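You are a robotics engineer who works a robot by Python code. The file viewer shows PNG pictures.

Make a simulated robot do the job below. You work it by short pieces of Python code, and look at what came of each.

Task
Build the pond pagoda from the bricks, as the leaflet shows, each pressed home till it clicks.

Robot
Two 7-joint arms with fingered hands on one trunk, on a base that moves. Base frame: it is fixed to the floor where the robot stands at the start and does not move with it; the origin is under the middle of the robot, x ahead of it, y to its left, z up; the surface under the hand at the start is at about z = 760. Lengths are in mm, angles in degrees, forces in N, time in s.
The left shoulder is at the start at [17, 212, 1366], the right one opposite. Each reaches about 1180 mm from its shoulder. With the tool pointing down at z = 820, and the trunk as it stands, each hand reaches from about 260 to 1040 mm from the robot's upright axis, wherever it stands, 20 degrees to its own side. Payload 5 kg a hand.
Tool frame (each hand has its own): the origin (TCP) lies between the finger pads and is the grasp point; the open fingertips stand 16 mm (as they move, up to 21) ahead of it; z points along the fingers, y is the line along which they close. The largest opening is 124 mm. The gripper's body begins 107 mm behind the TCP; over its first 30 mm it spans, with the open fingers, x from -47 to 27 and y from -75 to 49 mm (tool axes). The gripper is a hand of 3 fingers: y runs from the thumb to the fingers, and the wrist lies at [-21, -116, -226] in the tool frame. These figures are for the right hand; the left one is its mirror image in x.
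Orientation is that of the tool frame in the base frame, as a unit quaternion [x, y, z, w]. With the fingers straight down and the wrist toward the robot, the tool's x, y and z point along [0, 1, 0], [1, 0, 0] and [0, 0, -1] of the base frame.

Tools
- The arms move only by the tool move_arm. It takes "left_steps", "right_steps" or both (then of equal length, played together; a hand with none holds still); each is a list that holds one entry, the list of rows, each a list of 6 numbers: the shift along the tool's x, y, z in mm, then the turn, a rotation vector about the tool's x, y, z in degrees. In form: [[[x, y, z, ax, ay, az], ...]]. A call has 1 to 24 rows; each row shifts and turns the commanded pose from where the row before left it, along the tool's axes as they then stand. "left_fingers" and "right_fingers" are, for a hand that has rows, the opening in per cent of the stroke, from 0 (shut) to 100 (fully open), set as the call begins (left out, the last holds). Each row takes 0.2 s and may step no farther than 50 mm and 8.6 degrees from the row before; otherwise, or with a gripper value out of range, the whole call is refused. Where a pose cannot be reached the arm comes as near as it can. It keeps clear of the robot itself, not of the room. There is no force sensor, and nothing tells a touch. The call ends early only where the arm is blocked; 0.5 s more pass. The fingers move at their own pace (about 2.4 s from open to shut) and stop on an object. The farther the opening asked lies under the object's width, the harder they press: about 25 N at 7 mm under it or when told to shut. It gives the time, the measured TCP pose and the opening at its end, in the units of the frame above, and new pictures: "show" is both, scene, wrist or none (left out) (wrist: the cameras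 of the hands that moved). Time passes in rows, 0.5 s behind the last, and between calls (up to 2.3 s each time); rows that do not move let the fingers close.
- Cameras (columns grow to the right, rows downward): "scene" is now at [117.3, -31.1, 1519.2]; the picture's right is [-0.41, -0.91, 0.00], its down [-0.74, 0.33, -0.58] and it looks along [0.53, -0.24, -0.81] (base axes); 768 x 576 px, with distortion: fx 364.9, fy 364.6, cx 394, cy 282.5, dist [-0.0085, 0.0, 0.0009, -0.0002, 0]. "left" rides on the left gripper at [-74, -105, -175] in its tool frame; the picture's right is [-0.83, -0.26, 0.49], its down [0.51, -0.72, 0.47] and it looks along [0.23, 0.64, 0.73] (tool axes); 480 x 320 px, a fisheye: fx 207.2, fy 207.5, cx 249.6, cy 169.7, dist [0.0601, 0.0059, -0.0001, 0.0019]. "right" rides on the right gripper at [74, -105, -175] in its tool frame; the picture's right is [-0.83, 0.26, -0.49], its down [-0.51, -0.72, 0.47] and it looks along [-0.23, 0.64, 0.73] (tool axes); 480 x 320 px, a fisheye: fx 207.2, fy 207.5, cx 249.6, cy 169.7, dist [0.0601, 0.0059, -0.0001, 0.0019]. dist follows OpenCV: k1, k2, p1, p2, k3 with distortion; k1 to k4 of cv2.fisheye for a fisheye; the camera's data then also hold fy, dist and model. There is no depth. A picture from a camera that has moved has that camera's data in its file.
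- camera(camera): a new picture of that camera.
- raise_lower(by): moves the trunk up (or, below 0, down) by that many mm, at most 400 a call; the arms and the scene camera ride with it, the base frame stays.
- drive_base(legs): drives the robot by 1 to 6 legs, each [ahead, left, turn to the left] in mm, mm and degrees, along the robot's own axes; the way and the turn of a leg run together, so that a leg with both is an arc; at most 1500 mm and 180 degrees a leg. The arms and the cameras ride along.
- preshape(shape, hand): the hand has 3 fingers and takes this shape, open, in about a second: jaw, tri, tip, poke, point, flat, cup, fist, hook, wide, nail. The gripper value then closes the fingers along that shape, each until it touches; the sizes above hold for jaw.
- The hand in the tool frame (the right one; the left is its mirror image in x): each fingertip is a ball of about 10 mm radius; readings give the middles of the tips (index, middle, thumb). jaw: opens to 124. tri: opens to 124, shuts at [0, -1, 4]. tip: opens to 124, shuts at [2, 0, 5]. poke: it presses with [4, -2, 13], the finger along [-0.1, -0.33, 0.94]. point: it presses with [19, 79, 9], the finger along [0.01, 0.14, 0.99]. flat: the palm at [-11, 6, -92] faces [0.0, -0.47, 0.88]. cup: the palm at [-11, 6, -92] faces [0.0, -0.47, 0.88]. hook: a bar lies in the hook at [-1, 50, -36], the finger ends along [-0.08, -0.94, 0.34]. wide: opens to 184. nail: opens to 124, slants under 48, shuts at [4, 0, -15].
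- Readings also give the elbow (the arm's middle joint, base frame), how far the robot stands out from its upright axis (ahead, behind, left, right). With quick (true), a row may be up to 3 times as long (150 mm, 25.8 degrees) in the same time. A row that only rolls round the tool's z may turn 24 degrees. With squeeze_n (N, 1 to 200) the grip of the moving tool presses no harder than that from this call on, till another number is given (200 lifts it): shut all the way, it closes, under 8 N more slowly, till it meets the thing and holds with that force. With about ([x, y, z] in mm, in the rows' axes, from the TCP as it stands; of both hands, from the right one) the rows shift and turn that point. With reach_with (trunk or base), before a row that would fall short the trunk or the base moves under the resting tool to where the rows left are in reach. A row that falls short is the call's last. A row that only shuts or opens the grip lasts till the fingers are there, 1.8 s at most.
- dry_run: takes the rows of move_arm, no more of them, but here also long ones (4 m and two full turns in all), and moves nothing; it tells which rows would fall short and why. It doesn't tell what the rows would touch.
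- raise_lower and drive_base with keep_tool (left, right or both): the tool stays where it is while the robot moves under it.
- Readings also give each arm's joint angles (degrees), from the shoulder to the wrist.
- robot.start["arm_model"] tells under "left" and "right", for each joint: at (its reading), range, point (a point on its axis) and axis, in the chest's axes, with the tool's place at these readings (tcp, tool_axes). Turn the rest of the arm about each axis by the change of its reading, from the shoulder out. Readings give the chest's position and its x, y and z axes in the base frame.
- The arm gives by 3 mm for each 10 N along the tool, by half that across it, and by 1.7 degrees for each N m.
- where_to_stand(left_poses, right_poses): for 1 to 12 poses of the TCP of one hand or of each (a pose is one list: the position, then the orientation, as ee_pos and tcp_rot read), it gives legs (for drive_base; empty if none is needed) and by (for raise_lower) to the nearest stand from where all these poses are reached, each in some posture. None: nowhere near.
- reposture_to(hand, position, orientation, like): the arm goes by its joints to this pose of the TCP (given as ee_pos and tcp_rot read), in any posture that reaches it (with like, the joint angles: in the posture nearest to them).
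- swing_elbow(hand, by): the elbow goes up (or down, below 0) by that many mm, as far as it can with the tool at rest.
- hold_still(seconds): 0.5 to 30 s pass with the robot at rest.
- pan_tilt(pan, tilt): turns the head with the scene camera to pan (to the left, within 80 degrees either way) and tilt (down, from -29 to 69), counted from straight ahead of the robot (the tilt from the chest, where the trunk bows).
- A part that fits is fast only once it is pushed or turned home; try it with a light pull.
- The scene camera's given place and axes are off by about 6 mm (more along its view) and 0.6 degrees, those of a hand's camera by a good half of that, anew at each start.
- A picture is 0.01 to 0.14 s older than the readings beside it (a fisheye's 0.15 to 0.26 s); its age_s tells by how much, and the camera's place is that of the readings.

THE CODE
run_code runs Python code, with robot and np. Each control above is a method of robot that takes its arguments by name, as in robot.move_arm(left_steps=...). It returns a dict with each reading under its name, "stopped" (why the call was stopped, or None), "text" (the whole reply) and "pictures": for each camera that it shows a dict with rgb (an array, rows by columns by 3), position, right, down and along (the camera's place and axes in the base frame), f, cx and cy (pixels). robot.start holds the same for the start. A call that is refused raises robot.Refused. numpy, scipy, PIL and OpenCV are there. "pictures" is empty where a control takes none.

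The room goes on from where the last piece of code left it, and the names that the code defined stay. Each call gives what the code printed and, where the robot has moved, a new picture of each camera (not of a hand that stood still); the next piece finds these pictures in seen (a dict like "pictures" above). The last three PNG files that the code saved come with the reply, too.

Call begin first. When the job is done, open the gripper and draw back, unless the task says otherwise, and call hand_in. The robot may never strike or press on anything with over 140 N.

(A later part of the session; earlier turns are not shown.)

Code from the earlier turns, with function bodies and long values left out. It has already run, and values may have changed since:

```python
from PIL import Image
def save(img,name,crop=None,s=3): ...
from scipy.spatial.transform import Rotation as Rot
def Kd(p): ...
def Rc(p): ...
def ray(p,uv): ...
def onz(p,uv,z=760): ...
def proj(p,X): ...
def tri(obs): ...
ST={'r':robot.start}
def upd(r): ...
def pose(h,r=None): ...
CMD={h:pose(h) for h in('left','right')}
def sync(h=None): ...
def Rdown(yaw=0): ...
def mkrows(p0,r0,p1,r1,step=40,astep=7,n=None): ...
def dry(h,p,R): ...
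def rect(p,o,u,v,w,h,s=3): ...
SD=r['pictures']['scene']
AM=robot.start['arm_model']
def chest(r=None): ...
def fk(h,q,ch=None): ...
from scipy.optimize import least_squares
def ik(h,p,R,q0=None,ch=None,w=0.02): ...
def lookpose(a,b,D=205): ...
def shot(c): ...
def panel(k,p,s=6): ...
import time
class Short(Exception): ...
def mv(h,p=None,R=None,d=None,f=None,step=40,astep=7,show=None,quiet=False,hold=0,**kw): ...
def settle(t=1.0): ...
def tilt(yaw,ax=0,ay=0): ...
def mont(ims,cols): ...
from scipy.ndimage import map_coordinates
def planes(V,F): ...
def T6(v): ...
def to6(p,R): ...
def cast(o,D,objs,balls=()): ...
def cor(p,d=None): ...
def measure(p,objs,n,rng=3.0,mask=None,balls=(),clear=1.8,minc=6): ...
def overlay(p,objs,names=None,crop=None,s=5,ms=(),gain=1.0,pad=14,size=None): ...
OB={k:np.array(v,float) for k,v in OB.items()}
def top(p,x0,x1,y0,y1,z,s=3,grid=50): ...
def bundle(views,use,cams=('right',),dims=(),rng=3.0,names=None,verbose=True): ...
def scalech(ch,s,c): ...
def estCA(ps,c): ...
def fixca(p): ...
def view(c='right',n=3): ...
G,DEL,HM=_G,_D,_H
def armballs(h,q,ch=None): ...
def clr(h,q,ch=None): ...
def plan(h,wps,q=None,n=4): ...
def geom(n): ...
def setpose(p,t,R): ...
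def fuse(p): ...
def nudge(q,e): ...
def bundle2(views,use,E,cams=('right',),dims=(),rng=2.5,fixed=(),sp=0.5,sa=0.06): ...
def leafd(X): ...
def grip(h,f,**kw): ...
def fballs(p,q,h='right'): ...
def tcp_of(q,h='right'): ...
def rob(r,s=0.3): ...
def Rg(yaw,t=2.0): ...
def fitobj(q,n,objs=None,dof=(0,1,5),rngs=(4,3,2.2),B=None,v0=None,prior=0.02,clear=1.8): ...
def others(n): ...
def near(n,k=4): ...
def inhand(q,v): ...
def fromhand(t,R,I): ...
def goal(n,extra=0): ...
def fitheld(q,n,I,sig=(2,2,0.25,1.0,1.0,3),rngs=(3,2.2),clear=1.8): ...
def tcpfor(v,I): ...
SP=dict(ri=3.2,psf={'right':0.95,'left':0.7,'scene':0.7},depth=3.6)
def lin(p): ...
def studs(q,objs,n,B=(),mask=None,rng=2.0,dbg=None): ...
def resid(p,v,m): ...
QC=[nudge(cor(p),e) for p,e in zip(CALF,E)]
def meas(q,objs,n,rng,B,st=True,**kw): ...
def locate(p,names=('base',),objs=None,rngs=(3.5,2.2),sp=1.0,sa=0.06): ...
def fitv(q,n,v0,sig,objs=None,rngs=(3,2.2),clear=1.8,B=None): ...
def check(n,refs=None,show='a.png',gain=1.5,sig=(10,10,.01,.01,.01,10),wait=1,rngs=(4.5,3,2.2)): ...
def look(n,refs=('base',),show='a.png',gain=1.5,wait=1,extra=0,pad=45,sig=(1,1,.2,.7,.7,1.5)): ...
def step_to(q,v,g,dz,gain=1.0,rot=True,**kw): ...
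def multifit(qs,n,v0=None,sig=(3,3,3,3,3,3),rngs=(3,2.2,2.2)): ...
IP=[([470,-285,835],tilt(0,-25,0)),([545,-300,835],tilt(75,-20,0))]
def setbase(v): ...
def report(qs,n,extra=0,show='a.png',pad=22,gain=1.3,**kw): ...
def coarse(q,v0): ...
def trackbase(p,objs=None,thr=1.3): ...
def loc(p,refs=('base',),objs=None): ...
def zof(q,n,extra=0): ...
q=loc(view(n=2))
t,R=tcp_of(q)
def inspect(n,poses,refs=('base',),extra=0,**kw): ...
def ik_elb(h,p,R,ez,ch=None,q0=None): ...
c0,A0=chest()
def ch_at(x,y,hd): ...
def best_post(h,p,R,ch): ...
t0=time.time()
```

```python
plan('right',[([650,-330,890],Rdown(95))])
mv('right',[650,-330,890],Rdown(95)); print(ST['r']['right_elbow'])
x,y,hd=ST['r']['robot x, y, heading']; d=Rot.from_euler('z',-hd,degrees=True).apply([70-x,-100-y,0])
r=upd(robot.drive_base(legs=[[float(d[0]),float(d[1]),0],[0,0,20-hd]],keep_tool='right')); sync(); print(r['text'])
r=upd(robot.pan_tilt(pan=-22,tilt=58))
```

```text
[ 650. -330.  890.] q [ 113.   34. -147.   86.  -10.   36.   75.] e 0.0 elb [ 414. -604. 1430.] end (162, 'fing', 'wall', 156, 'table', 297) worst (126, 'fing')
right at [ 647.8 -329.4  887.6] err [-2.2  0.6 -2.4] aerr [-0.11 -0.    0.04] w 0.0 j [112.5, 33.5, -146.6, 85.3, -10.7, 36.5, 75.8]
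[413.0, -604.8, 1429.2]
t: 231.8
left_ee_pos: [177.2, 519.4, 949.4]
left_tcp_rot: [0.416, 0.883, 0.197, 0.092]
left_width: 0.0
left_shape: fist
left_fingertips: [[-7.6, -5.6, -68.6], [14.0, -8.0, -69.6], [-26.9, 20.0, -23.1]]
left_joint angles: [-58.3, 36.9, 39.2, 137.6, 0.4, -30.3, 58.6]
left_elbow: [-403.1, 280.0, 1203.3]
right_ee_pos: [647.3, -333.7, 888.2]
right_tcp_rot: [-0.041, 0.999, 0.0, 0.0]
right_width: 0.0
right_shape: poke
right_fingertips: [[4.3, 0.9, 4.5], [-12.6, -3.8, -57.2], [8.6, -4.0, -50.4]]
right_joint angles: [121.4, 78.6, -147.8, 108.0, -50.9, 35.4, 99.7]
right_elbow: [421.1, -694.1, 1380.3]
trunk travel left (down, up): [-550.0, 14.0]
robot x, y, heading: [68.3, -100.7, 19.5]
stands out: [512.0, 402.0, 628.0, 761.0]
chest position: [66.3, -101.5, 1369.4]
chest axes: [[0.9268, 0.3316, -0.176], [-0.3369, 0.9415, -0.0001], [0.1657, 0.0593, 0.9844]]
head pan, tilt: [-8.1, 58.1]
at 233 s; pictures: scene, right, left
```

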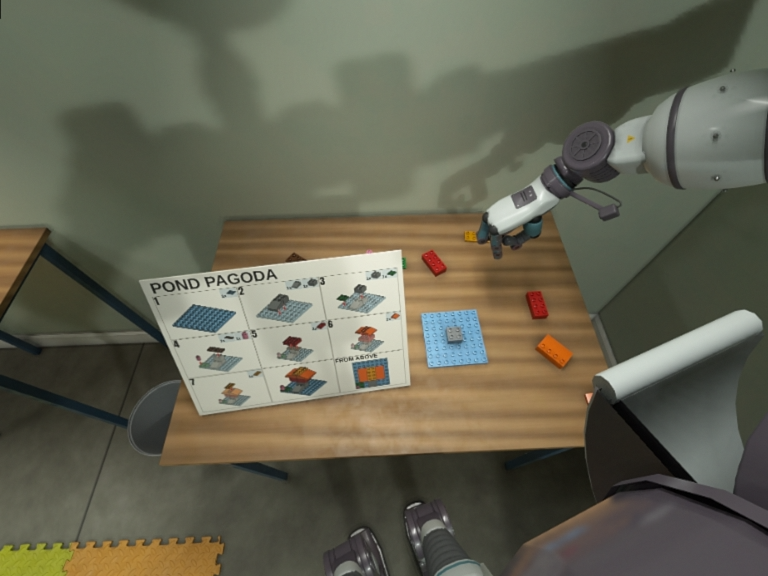

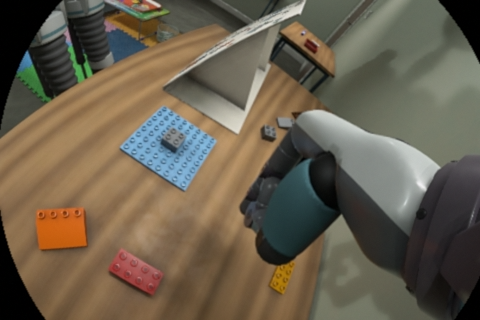

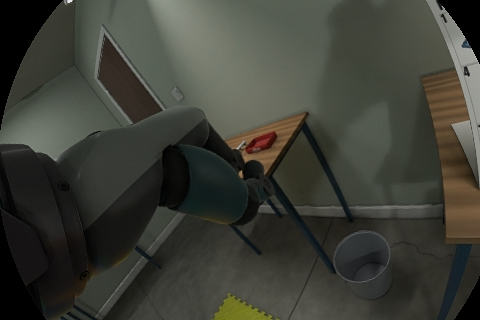

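```python
upd(robot.preshape(shape='tri',hand='right')); grip('right',40); settle(1)
p=view(); q=locate(p,['base','g1','r2','o1','g2'],rngs=(5,3.5,2.2),sp=3,sa=.2); print(q['e'],q['stat'])
def lxy(n,x,y=0,z=0): t,R=T6(OB[n]); return t+R.apply([x,y,z])
yaw=OB['gs'][5]+90; pg=lxy('gs',5)
W=[([715,-200,880],Rg(105)),([705,-60,860],Rg(yaw)),([pg[0],pg[1],825],Rg(yaw)),([pg[0],pg[1],780],Rg(yaw))]
plan('right',W)
dry('right',*W[1])
```

```text
[-0.09 -0.7   0.56  0.09  0.01  0.15] [('base', 41, 0.09), ('baseS', 55, 0.1), ('g1', 10, 0.08), ('g1S', 4, 0.03), ('r2', 62, 0.11), ('r2S', 5, 0.61), ('o1', 55, 0.7), ('o1S', 4, 0.38), ('g2', 9, 0.36)]
[ 715. -200.  880.] q [ 108.   59. -135.   97.  -37.   37.   90.] e 0.0 elb [ 542. -579. 1376.] end (136, 'fing', 'wall', 70, 'table', 283) worst (133, 'fing')
[705. -60. 860.] q [ 102.   43. -130.   90.  -35.   39.   88.] e 0.0 elb [ 606. -460. 1355.] end (89, 'fing', 'wall', 55, 'table', 263) worst (89, 'fing')
[692.66  28.74 825.  ] q [  98.   34. -128.   85.  -34.   34.   91.] e 0.0 elb [ 626. -382. 1326.] end (98, 'cam', 'wall', 67, 'table', 228) worst (95, 'fing')
[692.66  28.74 780.  ] q [  93.   32. -127.   81.  -34.   34.   88.] e 0.0 elb [ 624. -371. 1291.] end (106, 'fore', 'wall', 67, 'table', 183) worst (101, 'cam')
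every row is in reach
right fingertips at the last pose, as now bent (base frame): [[677.0, -35.0, 857.0], [698.0, -23.0, 857.0], [721.0, -92.0, 855.0]]
at 237 s; pictures: scene, right
```

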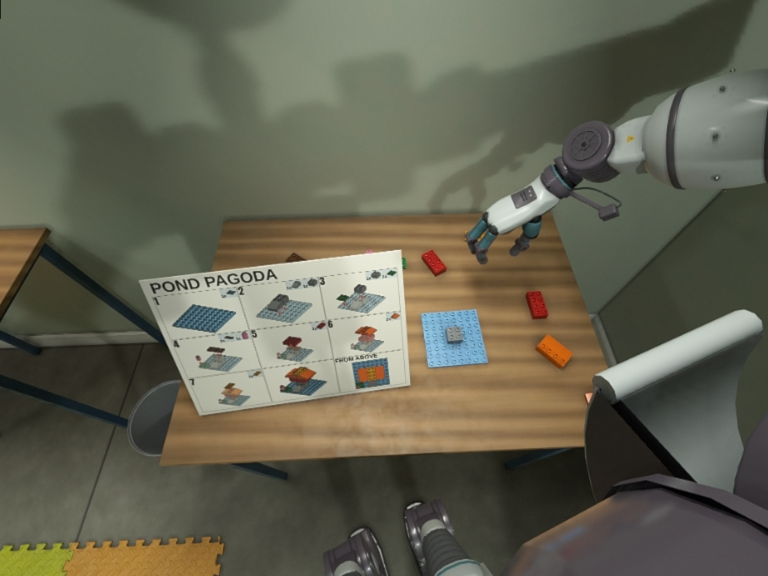

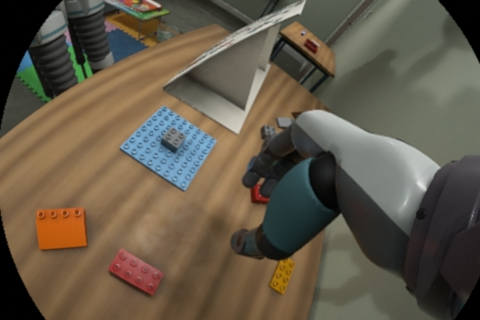

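```python
def go(p,R=None,minc=35,**kw):
    r=mv('right',p,R,**kw); c=clr('right',r['right_joint angles']); print('   ',c,r['right_elbow'])
    if c[0]<minc: raise Short('too near')
    return r
go(*W[0],step=30); go(*W[1],step=30); settle(1); PB1=view()
go(*W[2],step=20)
q,v,k=check('gs',refs=['g2','green'] )
```

```text
right at [ 712.2 -199.5  879. ] err [-2.8  0.5 -1. ] aerr [-0.39  0.03 -0.05] w 50.1 j [98.5, 62.9, -121.1, 97.0, -48.4, 40.5, 98.5]
    (134, 'fing', 'wall', 73, 'table', 283) [523.9, -600.5, 1341.7]
right at [702.1 -60.1 861.6] err [-2.9 -0.1  1.6] aerr [ 0.05 -0.14  0.12] w 50.1 j [94.8, 46.6, -118.2, 90.2, -46.8, 42.9, 95.4]
    (88, 'fing', 'wall', 56, 'table', 265) [592.9, -483.1, 1314.5]
right at [691.9  27.9 824.8] err [-0.76 -0.84 -0.2 ] aerr [ 0.02 -0.03  0.12] w 50.1 j [91.2, 36.7, -117.5, 84.7, -47.0, 38.8, 98.8]
    (97, 'cam', 'wall', 68, 'table', 228) [616.7, -405.3, 1288.1]
tcp [691.98  27.22 824.46] -cmd [-0.68 -1.51 -0.54] e [ 0.07 -1.03 -0.5 ] [('g2', 65, 0.11), ('g2S', 4, 0.12), ('green', 6, 0.3)] 
   gs [689.79  27.77 761.51   0.     0.    27.76] moved [ 1.52  1.41  0.    0.    0.   -0.61] [('E', 37, 0.21)]
at 244 s; pictures: scene, right, a.png
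```

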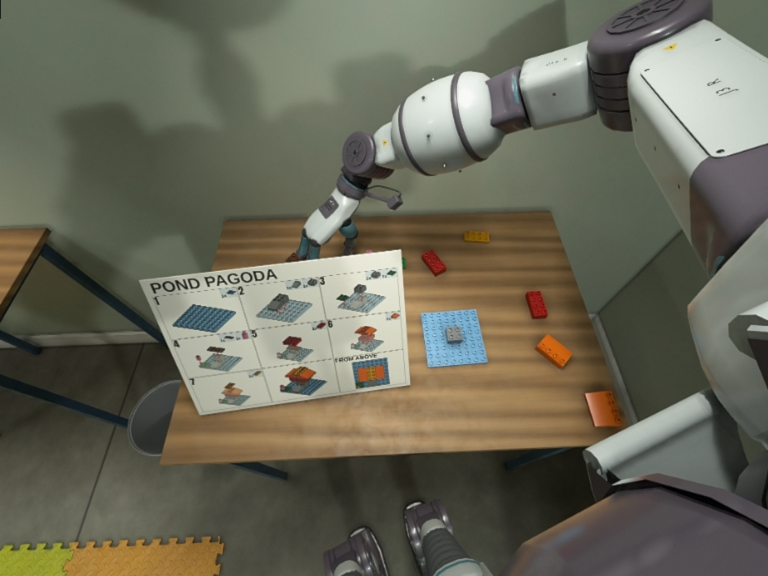

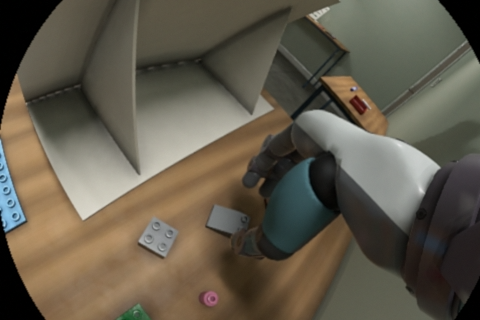

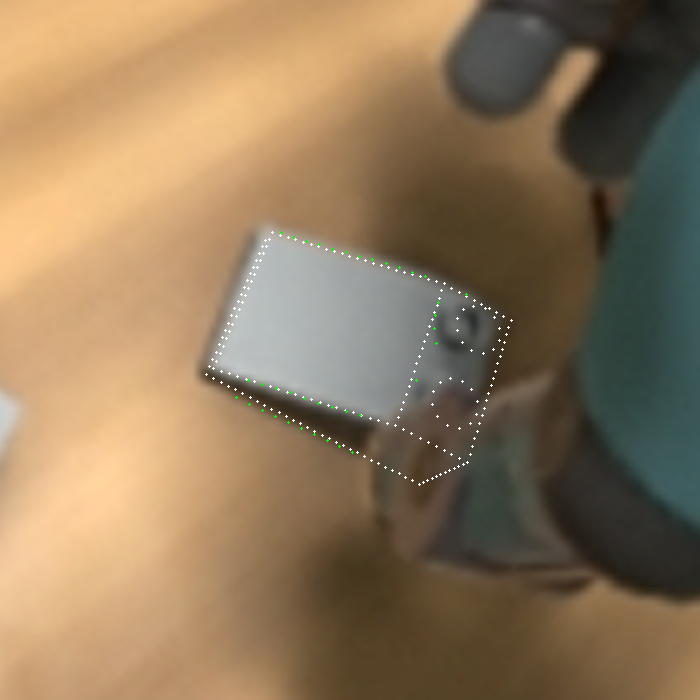

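```python
from scipy.ndimage import spline_filter, gaussian_filter1d
def measure(p,objs,n,rng=3.0,mask=None,balls=(),clear=2.0,minc=6):
    k=list(objs).index(n); V,F,st=geom(n); Nn,dd=planes(V,F); t,R=T6(objs[n]); o=np.array(p['position'])
    front=(Nn@R.inv().apply(o-t)-dd)>0; E={}
    for i,f in enumerate(F):
        for a,b in zip(f,f[1:]+f[:1]): E.setdefault((min(a,b),max(a,b)),[]).append(i)
    I=[]; dist=np.linalg.norm(o-t)
    for (a,b),fs in E.items():
        if not front[fs].any(): continue
        if front[fs].all() and Nn[fs[0]]@Nn[fs[1]]>.7: continue
        L=np.linalg.norm(V[a]-V[b]); m=max(1,int(L/((3.0 if n=='base' else 2.0)*dist/p['f'])))
        for s in (np.arange(m)+.5)/m: I.append((a,b,s))
    I=np.array(I); a=I[:,0].astype(int); b=I[:,1].astype(int); s=I[:,2:3]
    X=R.apply(V[a]*(1-s)+V[b]*s)+t; e=R.apply(V[b]-V[a]); e/=np.linalg.norm(e,axis=1)[:,None]
    uv=proj(p,X); tg=proj(p,X+e*.5)-uv; ln=np.linalg.norm(tg,axis=1); tg/=ln[:,None]; nr=np.c_[-tg[:,1],tg[:,0]]
    H,W=p['rgb'].shape[:2]
    ok=(uv[:,0]>5)&(uv[:,0]<W-6)&(uv[:,1]>5)&(uv[:,1]<H-6)
    if p['cam']!='scene': ok&=np.hypot(uv[:,0]-p['cx'],uv[:,1]-p['cy'])<238
    if mask is not None: ok&=~mask[np.clip(uv[:,1].round().astype(int),0,H-1),np.clip(uv[:,0].round().astype(int),0,W-1)]
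    D=X-o; dl=np.linalg.norm(D,axis=1); ok&=cast(o,D/dl[:,None],objs,balls)[0]>dl-1.0
    a,b,s,X,uv,tg,nr=[z[ok] for z in(a,b,s,X,uv,tg,nr)]
    if not len(uv): return None
    u=(np.arange(48)-23.5)*.25
    lab=cast(o,ray(p,(uv[:,None]+u[None,:,None]*nr[:,None]).reshape(-1,2)),objs,balls)[1].reshape(len(uv),-1)
    sidel=[cast(o,ray(p,(uv[:,None]+u[None,[17,30],None]*nr[:,None]+w*tg[:,None]).reshape(-1,2)),objs,balls)[1].reshape(len(uv),-1) for w in(-1.2,1.2)]
    ns=int(round(rng*4)); ue=(np.arange(48+2*ns)-23.5-ns)*.25
    if 'flt' not in p: p['flt']=[spline_filter(150*(p['rgb'][...,c]/150.)**2/2**.7) for c in range(3)]
    pr=0
    for w in(-1,0,1):
        Q=uv[:,None]+ue[None,:,None]*nr[:,None]+w*tg[:,None]
        pr=pr+np.stack([map_coordinates(p['flt'][c],[Q[...,1],Q[...,0]],order=3,prefilter=False,mode='nearest') for c in range(3)],-1)/3
    Y=pr@np.array([.3,.59,.11]); pr=np.stack([Y,.45*(pr[...,0]-Y),.45*(pr[...,2]-Y)],-1)
    cl=int(round(max(clear,1.9)*4)); psf=SP['psf'][p['cam']]*4*1.1; keep=[];offs=[];ws=[]; shs=np.arange(-ns,ns+1)
    for i in range(len(uv)):
        L=lab[i]
        if L[23]==L[24] or (L[23]//100!=k and L[24]//100!=k): continue
        if any((z[i]!=L[[17,30]]).any() for z in sidel): continue
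        cuts=np.where(L[1:]!=L[:-1])[0]+1; lo=hi=24
        for c in cuts[cuts>24]:
            if c-hi<cl+4: hi=c
        for c in cuts[cuts<24][::-1]:
            if lo-c<cl+4: lo=c
        inside=cuts[(cuts>=lo)&(cuts<=hi)]
        if len(inside)>2 or lo-cl<0 or hi+cl>48: continue
        w_=L[lo-cl:hi+cl]
        if (w_==-9).any() or ((w_%100==99)&(w_>0)).any(): continue
        idx=np.arange(48); cc=list(inside) if (len(inside)==1 or inside[1]-inside[0]>3) else [np.mean(inside)]
        from scipy.special import erf
        Bm=np.stack([np.ones(48)]+[erf((idx+.5-c)/psf/2**.5) for c in cc],1)[lo-cl:hi+cl]; Qm=np.linalg.qr(Bm)[0]
        yy=pr[i][(np.arange(lo-cl,hi+cl)[None]+ns+shs[:,None])]; yy=yy-yy.mean(1,keepdims=True); tot=(yy**2).sum((1,2)); ex=(np.einsum('nm,snc->smc',Qm,yy)**2).sum((1,2)); fl=yy.shape[1]*0.6
        r=(tot-ex+fl)/(tot+fl); sc=r*(1+.6*(shs/ns)**2)+.01*(shs/ns)**2; j=sc.argmin()
        while 0<j<len(r)-1 and min(r[j-1],r[j+1])<r[j]: j+=-1 if r[j-1]<r[j+1] else 1
        if j<1 or j>len(r)-2 or r[j]>.3: continue
        cv=r[j-1]-2*r[j]+r[j+1]; keep.append(i); offs.append((shs[j]+.5*(r[j-1]-r[j+1])/max(cv,1e-9))*.25); ws.append(np.clip(np.sqrt(cv/(r[j]+.01))*1.1,.15,1))
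    if not keep: return None
    keep=np.array(keep); return dict(n=n,a=a[keep],b=b[keep],s=s[keep],uv=uv[keep]+np.array(offs)[:,None]*nr[keep],nr=nr[keep],w=np.array(ws))
t0=time.time()
Q1=locate(PB1,['g2','green','base']); print(Q1['e'],Q1['stat'])
for nm in('gs','brown','pink','g2'):
    for qq in(Q1,q): print(nm,fitv(qq,nm,OB[nm],(10,10,.01,.01,.01,10),rngs=(5,3,2.2))[::2])
v,ms,st=fitv(q,'gs',OB['gs'],(10,10,.01,.01,.01,10),rngs=(4,3,2.2)); print(time.time()-t0)
Image.fromarray(np.hstack([overlay(q,{**OB,'gs':v},['gs'],size=600,pad=20,ms=ms,gain=1.4),overlay(Q1,{**OB,'gs':v},['gs','brown','pink'],size=600,pad=20,gain=1.4)])).save('a.png')
```

```text
[ 0.32 -0.57  0.39 -0.01  0.    0.03] [('g2', 33, 0.15), ('g2S', 4, 0.12), ('green', 29, 0.26), ('greenS', 4, 0.22), ('base', 45, 0.05), ('baseS', 33, 0.07)]
gs (array([689.82,  28.19, 761.51,  -0.  ,   0.  ,  27.21]), [('E', 35, 0.24)])
gs (array([689.13,  27.55, 761.51,   0.  ,   0.  ,  29.65]), [('E', 52, 0.16), ('S', 1, 0.35)])
brown (array([729.  , 119.  , 761.51,   0.  ,   0.  ,  56.  ]), [])
brown (array([729.  , 119.  , 761.51,   0.  ,   0.  ,  56.  ]), [])
pink (array([739.87, -53.34, 761.51,   0.  ,   0.  , -11.47]), [])
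pink (array([739.88, -53.45, 761.51,  -0.  ,   0.  , -12.09]), [('E', 12, 0.09), ('S', 1, 0.03)])
g2 (array([656.4 , -57.03, 761.51,   0.  ,  -0.  ,  25.44]), [('E', 34, 0.2), ('S', 4, 0.14)])
g2 (array([656.59, -57.03, 761.51,  -0.  ,   0.  ,  26.3 ]), [('E', 50, 0.12), ('S', 4, 0.14)])
6.167248964309692
at 244 s; pictures: a.png
```

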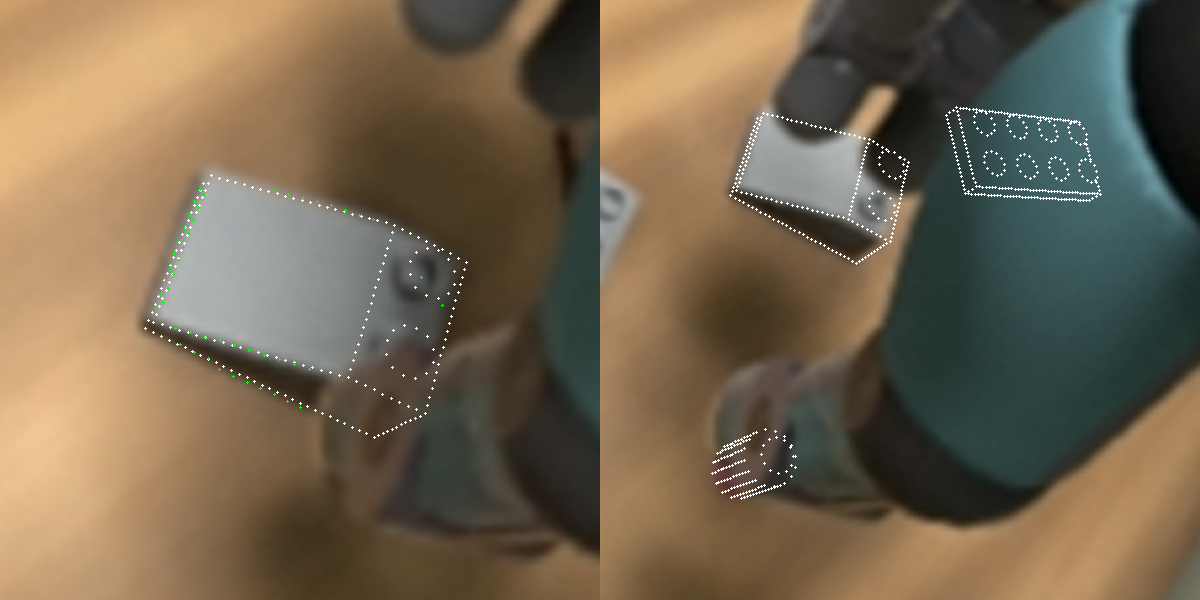

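```python
from scipy.special import erf
def measure(p,objs,n,rng=3.0,mask=None,balls=(),clear=2.0,minc=6):
    k=list(objs).index(n); V,F,st=geom(n); Nn,dd=planes(V,F); t,R=T6(objs[n]); o=np.array(p['position'])
    front=(Nn@R.inv().apply(o-t)-dd)>0; E={}
    for i,f in enumerate(F):
        for a,b in zip(f,f[1:]+f[:1]): E.setdefault((min(a,b),max(a,b)),[]).append(i)
    I=[]; dist=np.linalg.norm(o-t)
    for (a,b),fs in E.items():
        if not front[fs].any(): continue
        if front[fs].all() and Nn[fs[0]]@Nn[fs[1]]>.7: continue
        L=np.linalg.norm(V[a]-V[b]); m=max(1,int(L/((3.0 if n=='base' else 2.0)*dist/p['f'])))
        for s in (np.arange(m)+.5)/m: I.append((a,b,s))
    I=np.array(I); a=I[:,0].astype(int); b=I[:,1].astype(int); s=I[:,2:3]
    X=R.apply(V[a]*(1-s)+V[b]*s)+t; e=R.apply(V[b]-V[a]); e/=np.linalg.norm(e,axis=1)[:,None]
    uv=proj(p,X); tg=proj(p,X+e*.5)-uv; ln=np.linalg.norm(tg,axis=1); tg/=ln[:,None]; nr=np.c_[-tg[:,1],tg[:,0]]
    H,W=p['rgb'].shape[:2]
    ok=(uv[:,0]>5)&(uv[:,0]<W-6)&(uv[:,1]>5)&(uv[:,1]<H-6)
    if p['cam']!='scene': ok&=np.hypot(uv[:,0]-p['cx'],uv[:,1]-p['cy'])<238
    if mask is not None: ok&=~mask[np.clip(uv[:,1].round().astype(int),0,H-1),np.clip(uv[:,0].round().astype(int),0,W-1)]
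    D=X-o; dl=np.linalg.norm(D,axis=1); ok&=cast(o,D/dl[:,None],objs,balls)[0]>dl-1.0
    a,b,s,X,uv,tg,nr=[z[ok] for z in(a,b,s,X,uv,tg,nr)]
    if not len(uv): return None
    N=60;C=30; u=(np.arange(N)-C+.5)*.25
    lab=cast(o,ray(p,(uv[:,None]+u[None,:,None]*nr[:,None]).reshape(-1,2)),objs,balls)[1].reshape(len(uv),-1)
    sidel=[cast(o,ray(p,(uv[:,None]+u[None,[C-7,C+6],None]*nr[:,None]+w*tg[:,None]).reshape(-1,2)),objs,balls)[1].reshape(len(uv),-1) for w in(-1.2,1.2)]
    ns=int(round(rng*4)); ue=(np.arange(N+2*ns)-C+.5-ns)*.25
    if 'flt' not in p: p['flt']=[spline_filter(150*(p['rgb'][...,c]/150.)**2/2**.7) for c in range(3)]
    pr=0
    for w in(-1,0,1):
        Q=uv[:,None]+ue[None,:,None]*nr[:,None]+w*tg[:,None]
        pr=pr+np.stack([map_coordinates(p['flt'][c],[Q[...,1],Q[...,0]],order=3,prefilter=False,mode='nearest') for c in range(3)],-1)/3
    Y=pr@np.array([.3,.59,.11]); pr=np.stack([Y,.45*(pr[...,0]-Y),.45*(pr[...,2]-Y)],-1)
    cl=8; psf=SP['psf'][p['cam']]*4*1.1; keep=[];offs=[];ws=[]; shs=np.arange(-ns,ns+1); idx=np.arange(N)
    for i in range(len(uv)):
        L=lab[i]
        if L[C-1]==L[C] or (L[C-1]//100!=k and L[C]//100!=k): continue
        if any((z[i]!=L[[C-7,C+6]]).any() for z in sidel): continue
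        cuts=np.where(L[1:]!=L[:-1])[0]+1; lo=hi=C
        for c in cuts[cuts>C]:
            if c-hi<cl+5: hi=c
        for c in cuts[cuts<C][::-1]:
            if lo-c<cl+5: lo=c
        inside=cuts[(cuts>=lo)&(cuts<=hi)]
        if len(inside)>2 or lo-cl<0 or hi+cl>N: continue
        ext=15 if len(inside)==2 else 10
        l0=max([0,lo-ext]+list(cuts[cuts<lo]+5)); h0=min([N,hi+ext]+list(cuts[cuts>hi]-5)); w_=L[l0:h0]
        if (w_==-9).any() or ((w_%100==99)&(w_>0)).any(): continue
        cc=list(inside) if (len(inside)==1 or inside[1]-inside[0]>2) else [np.mean(inside)]
        Bm=np.stack([np.ones(N)]+[erf((idx+.5-c)/psf/2**.5) for c in cc],1)[l0:h0]; Qm=np.linalg.qr(Bm)[0]
        yy=pr[i][(np.arange(l0,h0)[None]+ns+shs[:,None])]; yy=yy-yy.mean(1,keepdims=True); tot=(yy**2).sum((1,2)); ex=(np.einsum('nm,snc->smc',Qm,yy)**2).sum((1,2)); fl=yy.shape[1]*0.6
        r=(tot-ex+fl)/(tot+fl); pen=np.zeros(len(r))
        if len(cc)==2:
            co=np.linalg.lstsq(Bm,yy[...,0].T,rcond=None)[0]; amp=np.abs(co[1])+np.abs(co[2])+1e-6
            dk=np.minimum(-co[1],co[2])/amp; pen=np.where(dk>0.03,0,.15)
        sc=r*(1+.6*(shs/ns)**2)+.01*(shs/ns)**2+pen; j=sc.argmin()
        while 0<j<len(r)-1 and min(r[j-1],r[j+1])<r[j]: j+=-1 if r[j-1]<r[j+1] else 1
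        if j<1 or j>len(r)-2 or r[j]>.3 or pen[j]>0: continue
        cv=r[j-1]-2*r[j]+r[j+1]; keep.append(i); offs.append((shs[j]+.5*(r[j-1]-r[j+1])/max(cv,1e-9))*.25); ws.append(np.clip(np.sqrt(cv/(r[j]+.01))*.9,.15,1)*(.6 if len(inside)==2 else 1))
    if not keep: return None
    keep=np.array(keep); return dict(n=n,a=a[keep],b=b[keep],s=s[keep],uv=uv[keep]+np.array(offs)[:,None]*nr[keep],nr=nr[keep],w=np.array(ws))
for qq in(Q1,q,QC[13],QC[12]):
    for d in([0,0],[1.5,1],[-1.5,-1]):
        print(fitv(qq,'gs',OB['gs']+np.r_[d,0,0,0,0],(10,10,.01,.01,.01,10),rngs=(4,3,2.2))[::2])
v,ms,st=fitv(q,'gs',OB['gs'],(10,10,.01,.01,.01,10),rngs=(4,3,2.2))
Image.fromarray(np.hstack([overlay(q,{**OB,'gs':v},['gs'],size=600,pad=20,ms=ms,gain=1.4),overlay(QC[13],{**OB,'gs':v},['gs'],size=600,pad=20,gain=1.4)])).save('a.png')
```

```text
(array([688.18,  26.77, 761.51,  -0.  ,   0.  ,  28.02]), [('E', 38, 0.1)])
(array([688.18,  26.77, 761.51,  -0.  ,   0.  ,  28.02]), [('E', 38, 0.1)])
(array([688.18,  26.77, 761.51,  -0.  ,   0.  ,  28.02]), [('E', 38, 0.1)])
(array([688.04,  26.56, 761.51,   0.  ,   0.  ,  29.59]), [('E', 53, 0.13), ('S', 1, 0.21)])
(array([688.02,  26.52, 761.51,   0.  ,   0.  ,  29.48]), [('E', 53, 0.12), ('S', 1, 0.2)])
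(array([688.  ,  26.55, 761.51,   0.  ,   0.  ,  29.64]), [('E', 53, 0.12), ('S', 1, 0.21)])
(array([688.12,  26.48, 761.51,   0.  ,   0.  ,  28.23]), [('E', 43, 0.14), ('S', 2, 0.05)])
(array([688.12,  26.47, 761.51,   0.  ,   0.  ,  28.2 ]), [('E', 43, 0.14), ('S', 2, 0.06)])
(array([688.12,  26.48, 761.51,   0.  ,   0.  ,  28.25]), [('E', 43, 0.14), ('S', 2, 0.05)])
(array([688.77,  26.83, 761.51,   0.  ,   0.  ,  28.09]), [('E', 37, 0.17), ('S', 2, 0.28)])
(array([688.76,  26.8 , 761.51,   0.  ,   0.  ,  28.02]), [('E', 37, 0.18), ('S', 2, 0.29)])
(array([688.77,  26.83, 761.51,   0.  ,   0.  ,  28.1 ]), [('E', 37, 0.17), ('S', 2, 0.28)])
at 244 s; pictures: a.png
```

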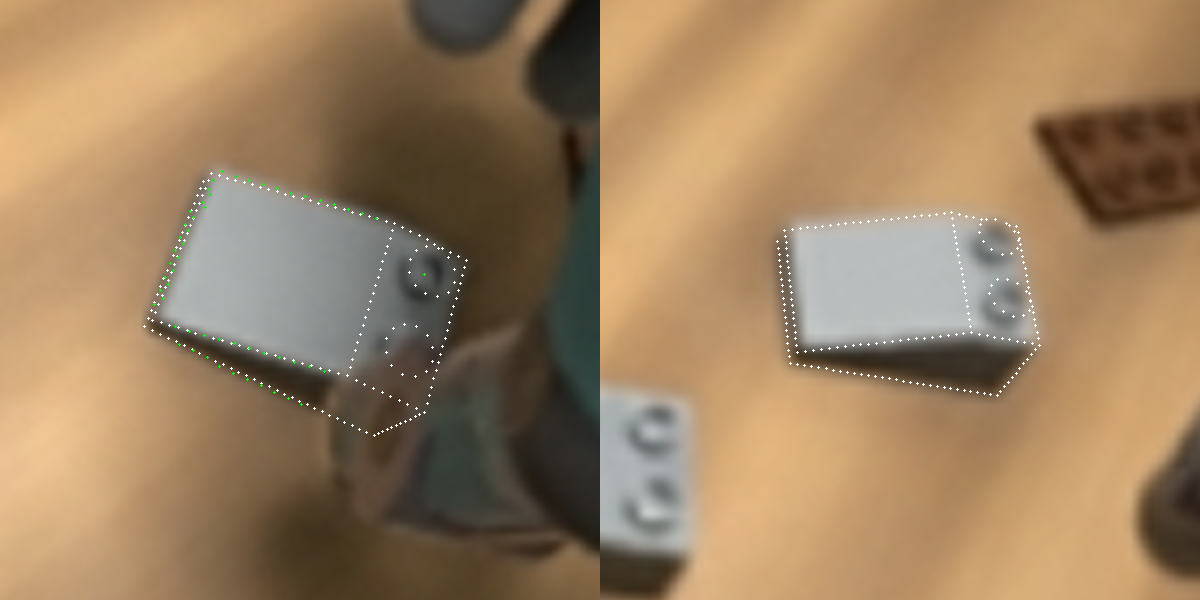

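```python
for lip in(3.5,4.5,5.5,6.5):
    G['lip']=lip; o=[]
    for nm,qs_ in(('gs',[Q1,q,QC[13],QC[12],QC[7],QC[1]]),('o1',[QC[8],QC[9]])):
        v,M=multifit(qs_,nm,sig=(5,5,.01,.01,.01,5),rngs=(2.5,2.2)); r=np.concatenate([resid(qq,v,m) for qq,m in M]); o.append((v[[0,1,5]],len(r),round(float(np.mean(rob(r)**2)),4)))
    print(lip,o)
```

```text
3.5 [(array([688.63,  26.82,  28.35]), 243, 0.1413), (array([ 468.16, -449.28,  132.  ]), 204, 0.2081)]
4.5 [(array([688.26,  26.4 ,  29.09]), 243, 0.0984), (array([ 468.15, -449.32,  131.99]), 205, 0.1623)]
5.5 [(array([688.18,  26.22,  29.51]), 239, 0.0671), (array([ 468.1 , -449.36,  131.94]), 207, 0.114)]
6.5 [(array([688.11,  26.05,  29.98]), 242, 0.0423), (array([ 468.01, -449.4 ,  131.75]), 206, 0.069)]
at 244 s; pictures: none, as the robot has not moved
```

```python
res=[]
for lip in(6.4,7.2,8.0,9.0):
    G['lip']=lip; o=[]
    for nm,qs_ in(('gs',[Q1,q,QC[13],QC[12],QC[7],QC[1]]),('o1',[QC[8],QC[9]])):
        v,M=multifit(qs_,nm,sig=(5,5,.01,.01,.01,5),rngs=(2.5,2.2)); r=np.concatenate([resid(qq,v,m) for qq,m in M]); o.append((v,len(r),round(float(np.mean(rob(r)**2)),4)))
    print(lip,o); res.append((o[0][2]+o[1][2],lip,o))
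_,G['lip'],o=min(res,key=lambda z:z[0]); OB['gs']=o[0][0]; OB['o1']=o[1][0]; OB['gs'][3:5]=0; OB['o1'][3:5]=0
n='gs'; yaw=OB[n][5]+90; pg=lxy(n,5); err=tcp_of(q)[0]-CMD['right'][0]
go(np.r_[pg[:2],800]-err,Rg(yaw),step=10)
go(np.r_[pg[:2],780]-err,Rg(yaw),step=7)
q,v,k=check('gs',refs=['g2','pink']); print(tcp_of(q)[0]-np.r_[pg[:2],780])
```

```text
6.4 [(array([688.12,  26.07, 761.51,  -0.  ,   0.  ,  29.95]), 243, 0.0441), (array([ 468.01, -449.4 ,  761.51,   -0.  ,    0.  ,  131.77]), 207, 0.073)]
7.2 [(array([688.07,  25.93, 761.51,  -0.  ,  -0.  ,  30.29]), 239, 0.0386), (array([ 467.9 , -449.39,  761.51,    0.  ,    0.  ,  131.66]), 204, 0.0484)]
8.0 [(array([688.  ,  25.77, 761.51,  -0.  ,  -0.  ,  30.58]), 241, 0.0536), (array([ 467.76, -449.36,  761.51,    0.  ,   -0.  ,  131.54]), 205, 0.0525)]
9.0 [(array([687.97,  25.63, 761.51,   0.  ,  -0.  ,  31.01]), 242, 0.0846), (array([ 467.64, -449.35,  761.51,    0.  ,   -0.  ,  131.36]), 208, 0.0929)]
right at [692.   29.7 800.5] err [-1.08 -0.27 -0.04] aerr [ 0.    0.06 -0.16] w 50.1 j [88.6, 35.4, -116.5, 81.7, -46.6, 39.8, 95.5]
    (109, 'cam', 'wall', 65, 'table', 204) [612.8, -398.8, 1270.4]
right at [692.3  29.  781.1] err [-0.78 -0.97  0.56] aerr [ 0.14 -0.03 -0.16] w 50.1 j [86.6, 34.6, -116.0, 79.7, -46.4, 39.6, 94.0]
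    (100, 'fore', 'wall', 65, 'table', 184) [610.0, -392.5, 1257.3]
tcp [691.61  28.99 780.29] -cmd [-1.47 -0.97 -0.24] e [ 0.21 -0.2  -0.25] [('g2', 71, 0.1), ('g2S', 4, 0.23), ('pink', 29, 0.15), ('pinkS', 1, 0.07)] 
   gs [688.03  26.01 761.51   0.     0.    30.19] moved [-0.04  0.08  0.    0.    0.   -0.1 ] [('E', 55, 0.03)]
[-0.78  0.54  0.29]
at 247 s; pictures: scene, right, a.png
```

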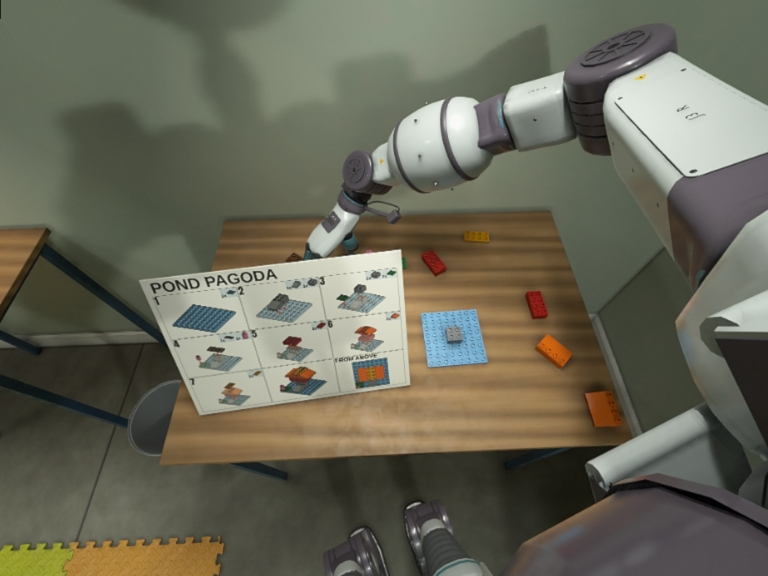

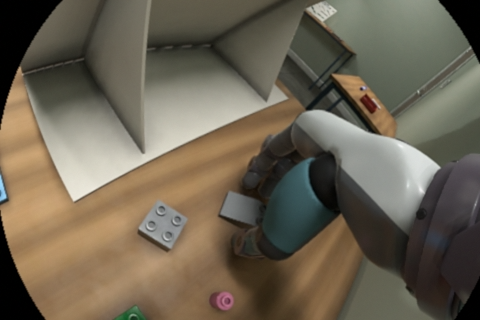

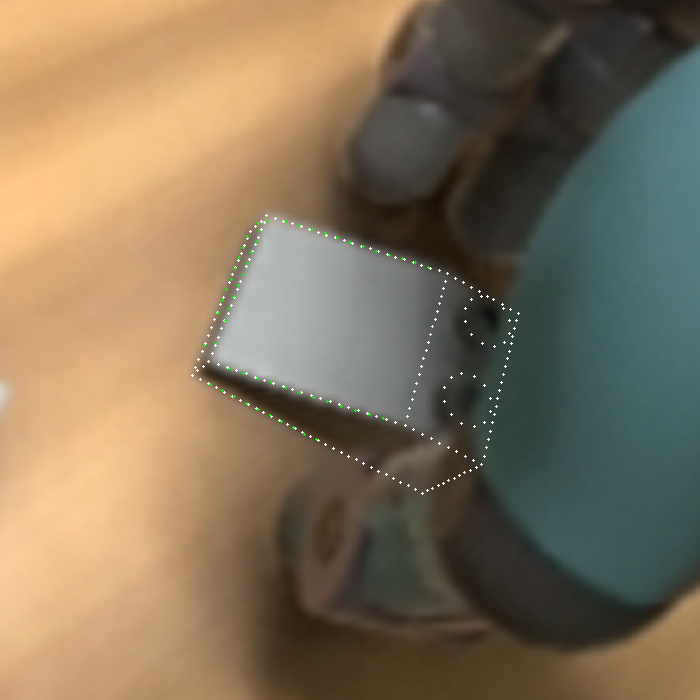

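```python
OB[n]=v; mv('right',d=[1.8,0.3,-0.3],quiet=True)
r=grip('right',0,squeeze_n=12); r=settle(1); print(r['right_width'],r['right_fingertips'])
q,v,k=check('gs',refs=['g2','pink'],sig=(3,3,.1,1,1,3)); INH=inhand(q,v); print(INH[0])
go(CMD['right'][0]+[0,0,50],step=8)
settle(1); p=view(); q=locate(p,['g2','pink']); t,R=tcp_of(q); v0=fromhand(t,R,INH); v,ms,st=fitv(q,n,v0,(1,1,.2,1.5,1.5,2)); print(v-v0,v,st,p['r']['right_width'])
Image.fromarray(overlay(q,{**OB,n:v},[n],size=700,pad=30,ms=ms,gain=1.4)).save('b.png')
```

```text
26.0 [[12.4, 20.9, 4.8], [-12.1, 22.6, 5.2], [0.0, -25.0, 3.7]]
tcp [694.08  29.92 780.04] -cmd [-0.8  -0.35 -0.2 ] e [ 0.2  -0.57 -0.3 ] [('g2', 70, 0.1), ('g2S', 4, 0.29), ('pink', 28, 0.16), ('pinkS', 1, 0.06)] 
   gs [688.07  26.12 761.51  -0.15   0.    29.46] moved [ 0.04  0.1   0.   -0.15  0.   -0.73] [('E', 44, 0.02)]
[ 7.14 -0.91 18.49]
right at [693.6  29.4 830.4] err [-1.28 -0.87  0.16] aerr [ 0.06 -0.17 -0.13] w 25.8 j [91.2, 36.4, -116.6, 84.0, -47.1, 40.6, 97.7]
    (102, 'cam', 'wall', 62, 'table', 234) [614.4, -402.2, 1289.9]
[ 0.39 -0.02 -0.01 -0.65 -0.18  0.7 ] [688.67  25.77 810.83  -0.81  -0.22  30.17] [('E', 35, 0.03)] 26.7
at 254 s; pictures: scene, right, a.png, b.png
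```

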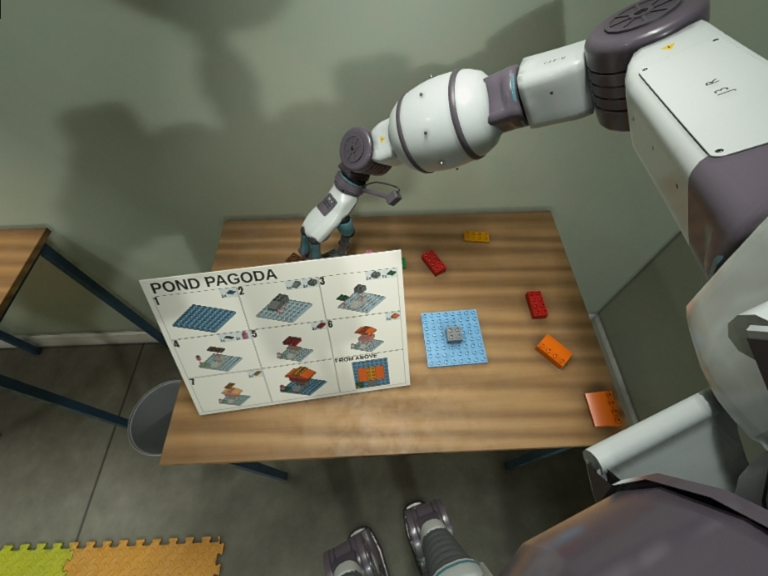

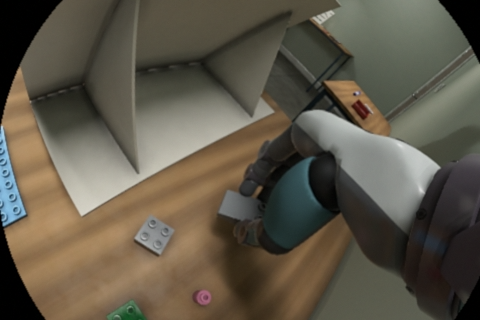

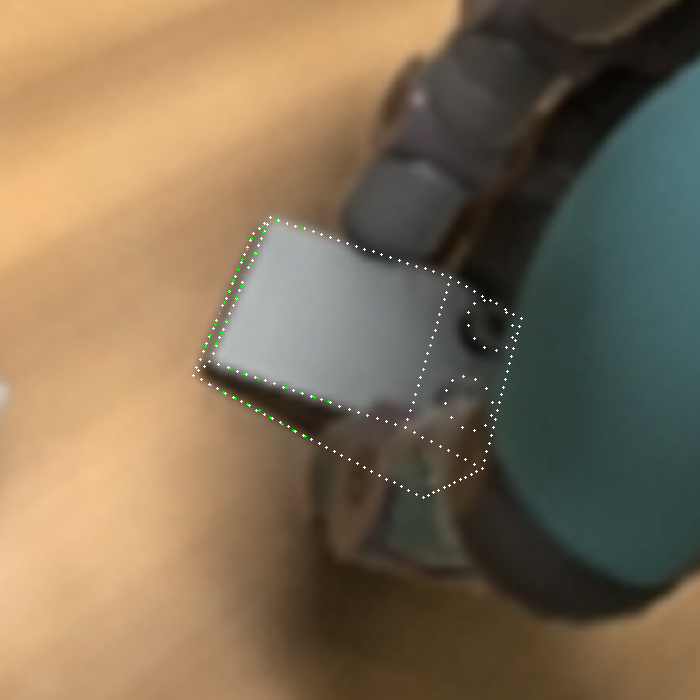

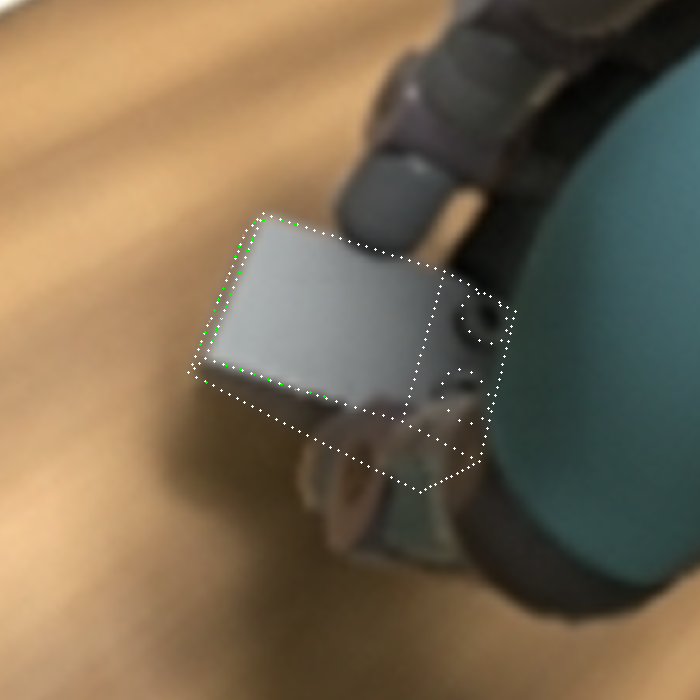

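```python
INH=inhand(q,v)
t,R=tcpfor(goal(n),INH); print(t)
W=[([705,-60,860],Rg(118)),([700,-270,860],Rg(100)),([t[0],-280,850],R),(t+[0,0,35],R),(t,R)]
plan('right',W)
```

```text
[ 475.74 -237.27  786.43]
[705. -60. 860.] q [  94.   47. -117.   90.  -47.   43.   96.] e 0.0 elb [ 593. -484. 1315.] end (90, 'fing', 'wall', 55, 'table', 263) worst (90, 'fing')
[ 700. -270.  860.] q [  95.   70. -120.   98.  -48.   39.   95.] e 0.0 elb [ 483. -644. 1334.] end (163, 'fing', 'wall', 95, 'table', 263) worst (87, 'fing')
[ 475.74 -280.    850.  ] q [  95.   87. -132.  128.  -84.   22.  127.] e 0.0 elb [ 361. -727. 1339.] end (59, 'fing', 'wall', 198, 'table', 252) worst (59, 'fing')
[ 475.74 -237.27  821.43] q [  91.   79. -132.  126.  -98.   15.  143.] e 0.0 elb [ 420. -692. 1326.] end (17, 'fing', 'wall', 233, 'table', 223) worst (17, 'fing')
[ 475.74 -237.27  786.43] q [  88.   75. -133.  123. -100.   11.  144.] e 0.0 elb [ 441. -677. 1313.] end (23, 'fing', 'wall', 248, 'table', 188) worst (18, 'fing')
at 254 s; pictures: none, as the robot has not moved
```

```python
go(*W[0],step=25); go(*W[1],step=30); go([620,-430,930],Rg(80),step=30)
for ez in(1000,1100,1200):
    for pp,RR in((np.array([620,-430,930.]),Rg(80)),(t,R)):
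        q_,e,pts=ik_elb('right',pp,RR,ez,q0=[30,50,-30,110,80,-60,-50]); print(ez,q_.round(),round(e,1),pts[3].round(),clr('right',q_))
print(ST['r']['text'])
```

```text
right at [704.3 -59.9 859.5] err [-0.7  0.1 -0.5] aerr [-0.1  -0.05  0.24] w 26.7 j [94.9, 46.6, -118.5, 90.1, -46.6, 42.6, 95.4]
    (88, 'fing', 'wall', 56, 'table', 264) [591.8, -485.4, 1318.5]
right at [ 699.4 -270.4  859.6] err [-0.6 -0.4 -0.4] aerr [-0.04 -0.07  0.21] w 26.4 j [94.8, 70.0, -119.9, 97.7, -48.2, 39.6, 95.3]
    (162, 'fing', 'wall', 95, 'table', 263) [482.6, -646.1, 1331.8]
right at [ 619.  -429.2  928.8] err [-1.   0.8 -1.2] aerr [-0.07 -0.28  0.12] w 26.7 j [99.7, 99.5, -116.2, 113.1, -60.6, 41.9, 110.2]
    (235, 'fing', 'wall', 167, 'table', 332) [278.8, -757.5, 1345.8]
1000 [ -3.  38.  32. 113.  80. -96. -60.] 0.0 [ 206. -605. 1000.] (235, 'fing', 'wall', 218, 'table', 160)
1000 [-14.  36.   4. 124.  68. -73. -60.] 0.0 [ 132. -607. 1000.] (23, 'fing', 'wall', 318, 'table', 164)
1100 [-15.  53.  28. 113.  91. -78. -59.] 0.0 [ 201. -693. 1100.] (235, 'fing', 'wall', 218, 'table', 260)
1100 [-13.  56.  -9. 124.  75. -53. -53.] 0.0 [ 219. -690. 1100.] (23, 'fing', 'wall', 235, 'table', 188)
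1200 [-29.  65.  29. 113. 101. -63. -60.] 0.0 [ 220. -740. 1200.] (235, 'fing', 'wall', 185, 'table', 330)
1200 [  3.  73. -35. 124.  79. -34. -46.] 0.0 [ 318. -716. 1200.] (23, 'fing', 'wall', 209, 'table', 188)
t: 260.0
left_ee_pos: [177.5, 519.6, 949.3]
left_tcp_rot: [0.416, 0.883, 0.197, 0.092]
left_width: 0.0
left_shape: fist
left_fingertips: [[-7.6, -5.6, -68.6], [14.0, -8.0, -69.6], [-26.9, 20.0, -23.1]]
left_joint angles: [-58.2, 36.7, 40.1, 138.3, 0.7, -30.0, 58.9]
left_elbow: [-401.8, 279.7, 1207.1]
right_ee_pos: [619.0, -429.2, 928.8]
right_tcp_rot: [0.086, 0.996, 0.017, 0.004]
right_width: 26.7
right_shape: tri
right_fingertips: [[12.4, 20.9, 4.8], [-12.4, 22.3, 3.9], [0.8, -25.4, 3.5]]
right_joint angles: [99.7, 99.5, -116.2, 113.1, -60.6, 41.9, 110.2]
right_elbow: [278.8, -757.5, 1345.8]
right joints allow a turn about the tool's z of: [30.0, -320.0]
trunk travel left (down, up): [-550.0, 14.0]
robot x, y, heading: [68.3, -100.6, 19.5]
stands out: [461.0, 401.0, 627.0, 776.0]
chest position: [70.8, -100.0, 1365.6]
chest axes: [[0.9231, 0.3304, -0.197], [-0.337, 0.9415, -0.0002], [0.1854, 0.0666, 0.9804]]
head pan, tilt: [-22.1, 58.1]
at 260 s; pictures: scene, right
```

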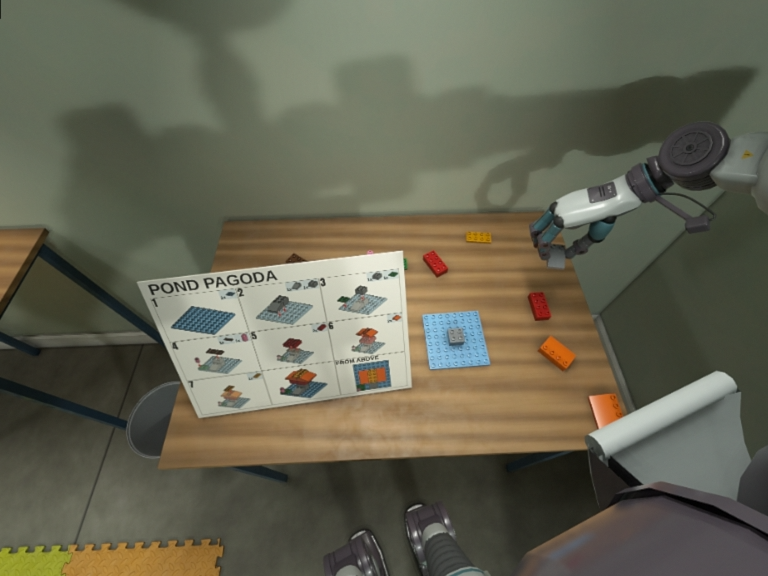

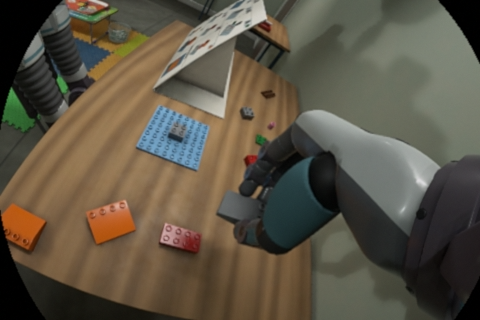

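```python
qa=np.array(ST['r']['right_joint angles'])
for ez in(1050,1100,1200):
    qb,e,pts=ik_elb('right',np.array([620,-430,930.]),Rg(80),ez,q0=[30,50,-30,110,80,-60,-50]); print(qb)
    for s in np.linspace(0,1,7):
        T_,R_,pts=fk('right',qa+(qb-qa)*s); print('  ',T_.round(),R_.apply([0,0,1]).round(2),pts[3].round(),clr('right',qa+(qb-qa)*s))
```

```text
[ -9.46  45.64  29.89 112.91  86.08 -86.54 -58.92]
   [ 619. -430.  929.] [ 0.01  0.03 -1.  ] [ 277. -758. 1347.] (235, 'fing', 'wall', 167, 'table', 332)
   [ 758. -295. 1034.] [ 0.44  0.29 -0.85] [ 349. -734. 1350.] (208, 'fing', 'wall', 107, 'table', 376)
   [ 857. -215. 1114.] [ 0.72  0.29 -0.63] [ 403. -703. 1309.] (231, 'cam', 'wall', 6, 'table', 394)
   [ 907. -218. 1116.] [ 0.77  0.08 -0.63] [ 420. -677. 1238.] (205, 'cam', 'wall', -60, 'table', 383)
   [ 881. -273. 1041.] [ 0.56 -0.11 -0.82] [ 390. -660. 1156.] (203, 'cam', 'wall', -50, 'table', 316)
   [ 774. -344.  958.] [ 0.23 -0.13 -0.96] [ 315. -654. 1086.] (251, 'hand', 'wall', 60, 'table', 246)
   [ 620. -430.  930.] [ 0.01  0.03 -1.  ] [ 200. -655. 1050.] (235, 'fing', 'wall', 218, 'table', 210)
[-15.36  52.57  28.46 112.91  91.07 -78.02 -58.7 ]
   [ 619. -430.  929.] [ 0.01  0.03 -1.  ] [ 277. -758. 1347.] (235, 'fing', 'wall', 167, 'table', 332)
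   [ 746. -309. 1023.] [ 0.41  0.28 -0.87] [ 341. -737. 1353.] (205, 'fing', 'wall', 118, 'table', 370)
   [ 840. -237. 1090.] [ 0.67  0.29 -0.68] [ 389. -713. 1318.] (241, 'cam', 'wall', 21, 'table', 381)
   [ 888. -240. 1085.] [ 0.73  0.09 -0.68] [ 403. -693. 1255.] (210, 'cam', 'wall', -41, 'table', 378)
   [ 863. -290. 1014.] [ 0.54 -0.09 -0.84] [ 376. -683. 1184.] (209, 'cam', 'wall', -30, 'table', 344)
   [ 761. -355.  943.] [ 0.23 -0.12 -0.97] [ 306. -684. 1125.] (249, 'hand', 'wall', 75, 'table', 285)
   [ 620. -430.  930.] [ 0.01  0.03 -1.  ] [ 201. -693. 1100.] (235, 'fing', 'wall', 218, 'table', 260)
[-28.7   65.16  29.26 112.91 100.73 -62.74 -60.38]
   [ 619. -430.  929.] [ 0.01  0.03 -1.  ] [ 277. -758. 1347.] (235, 'fing', 'wall', 167, 'table', 332)
   [ 723. -332. 1007.] [ 0.35  0.27 -0.9 ] [ 326. -743. 1359.] (202, 'fing', 'wall', 139, 'table', 360)
   [ 809. -278. 1054.] [ 0.59  0.29 -0.75] [ 364. -727. 1337.] (247, 'fing', 'wall', 50, 'table', 364)
   [ 853. -284. 1041.] [ 0.65  0.11 -0.75] [ 376. -716. 1292.] (235, 'cam', 'wall', -6, 'table', 354)
   [ 828. -328.  977.] [ 0.49 -0.07 -0.87] [ 354. -715. 1241.] (237, 'cam', 'wall', 7, 'table', 340)
   [ 737. -379.  923.] [ 0.22 -0.1  -0.97] [ 299. -724. 1205.] (252, 'fing', 'wall', 101, 'table', 329)
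   [ 620. -430.  930.] [ 0.01  0.03 -1.  ] [ 220. -740. 1200.] (235, 'fing', 'wall', 185, 'table', 330)
at 260 s; pictures: none, as the robot has not moved
```

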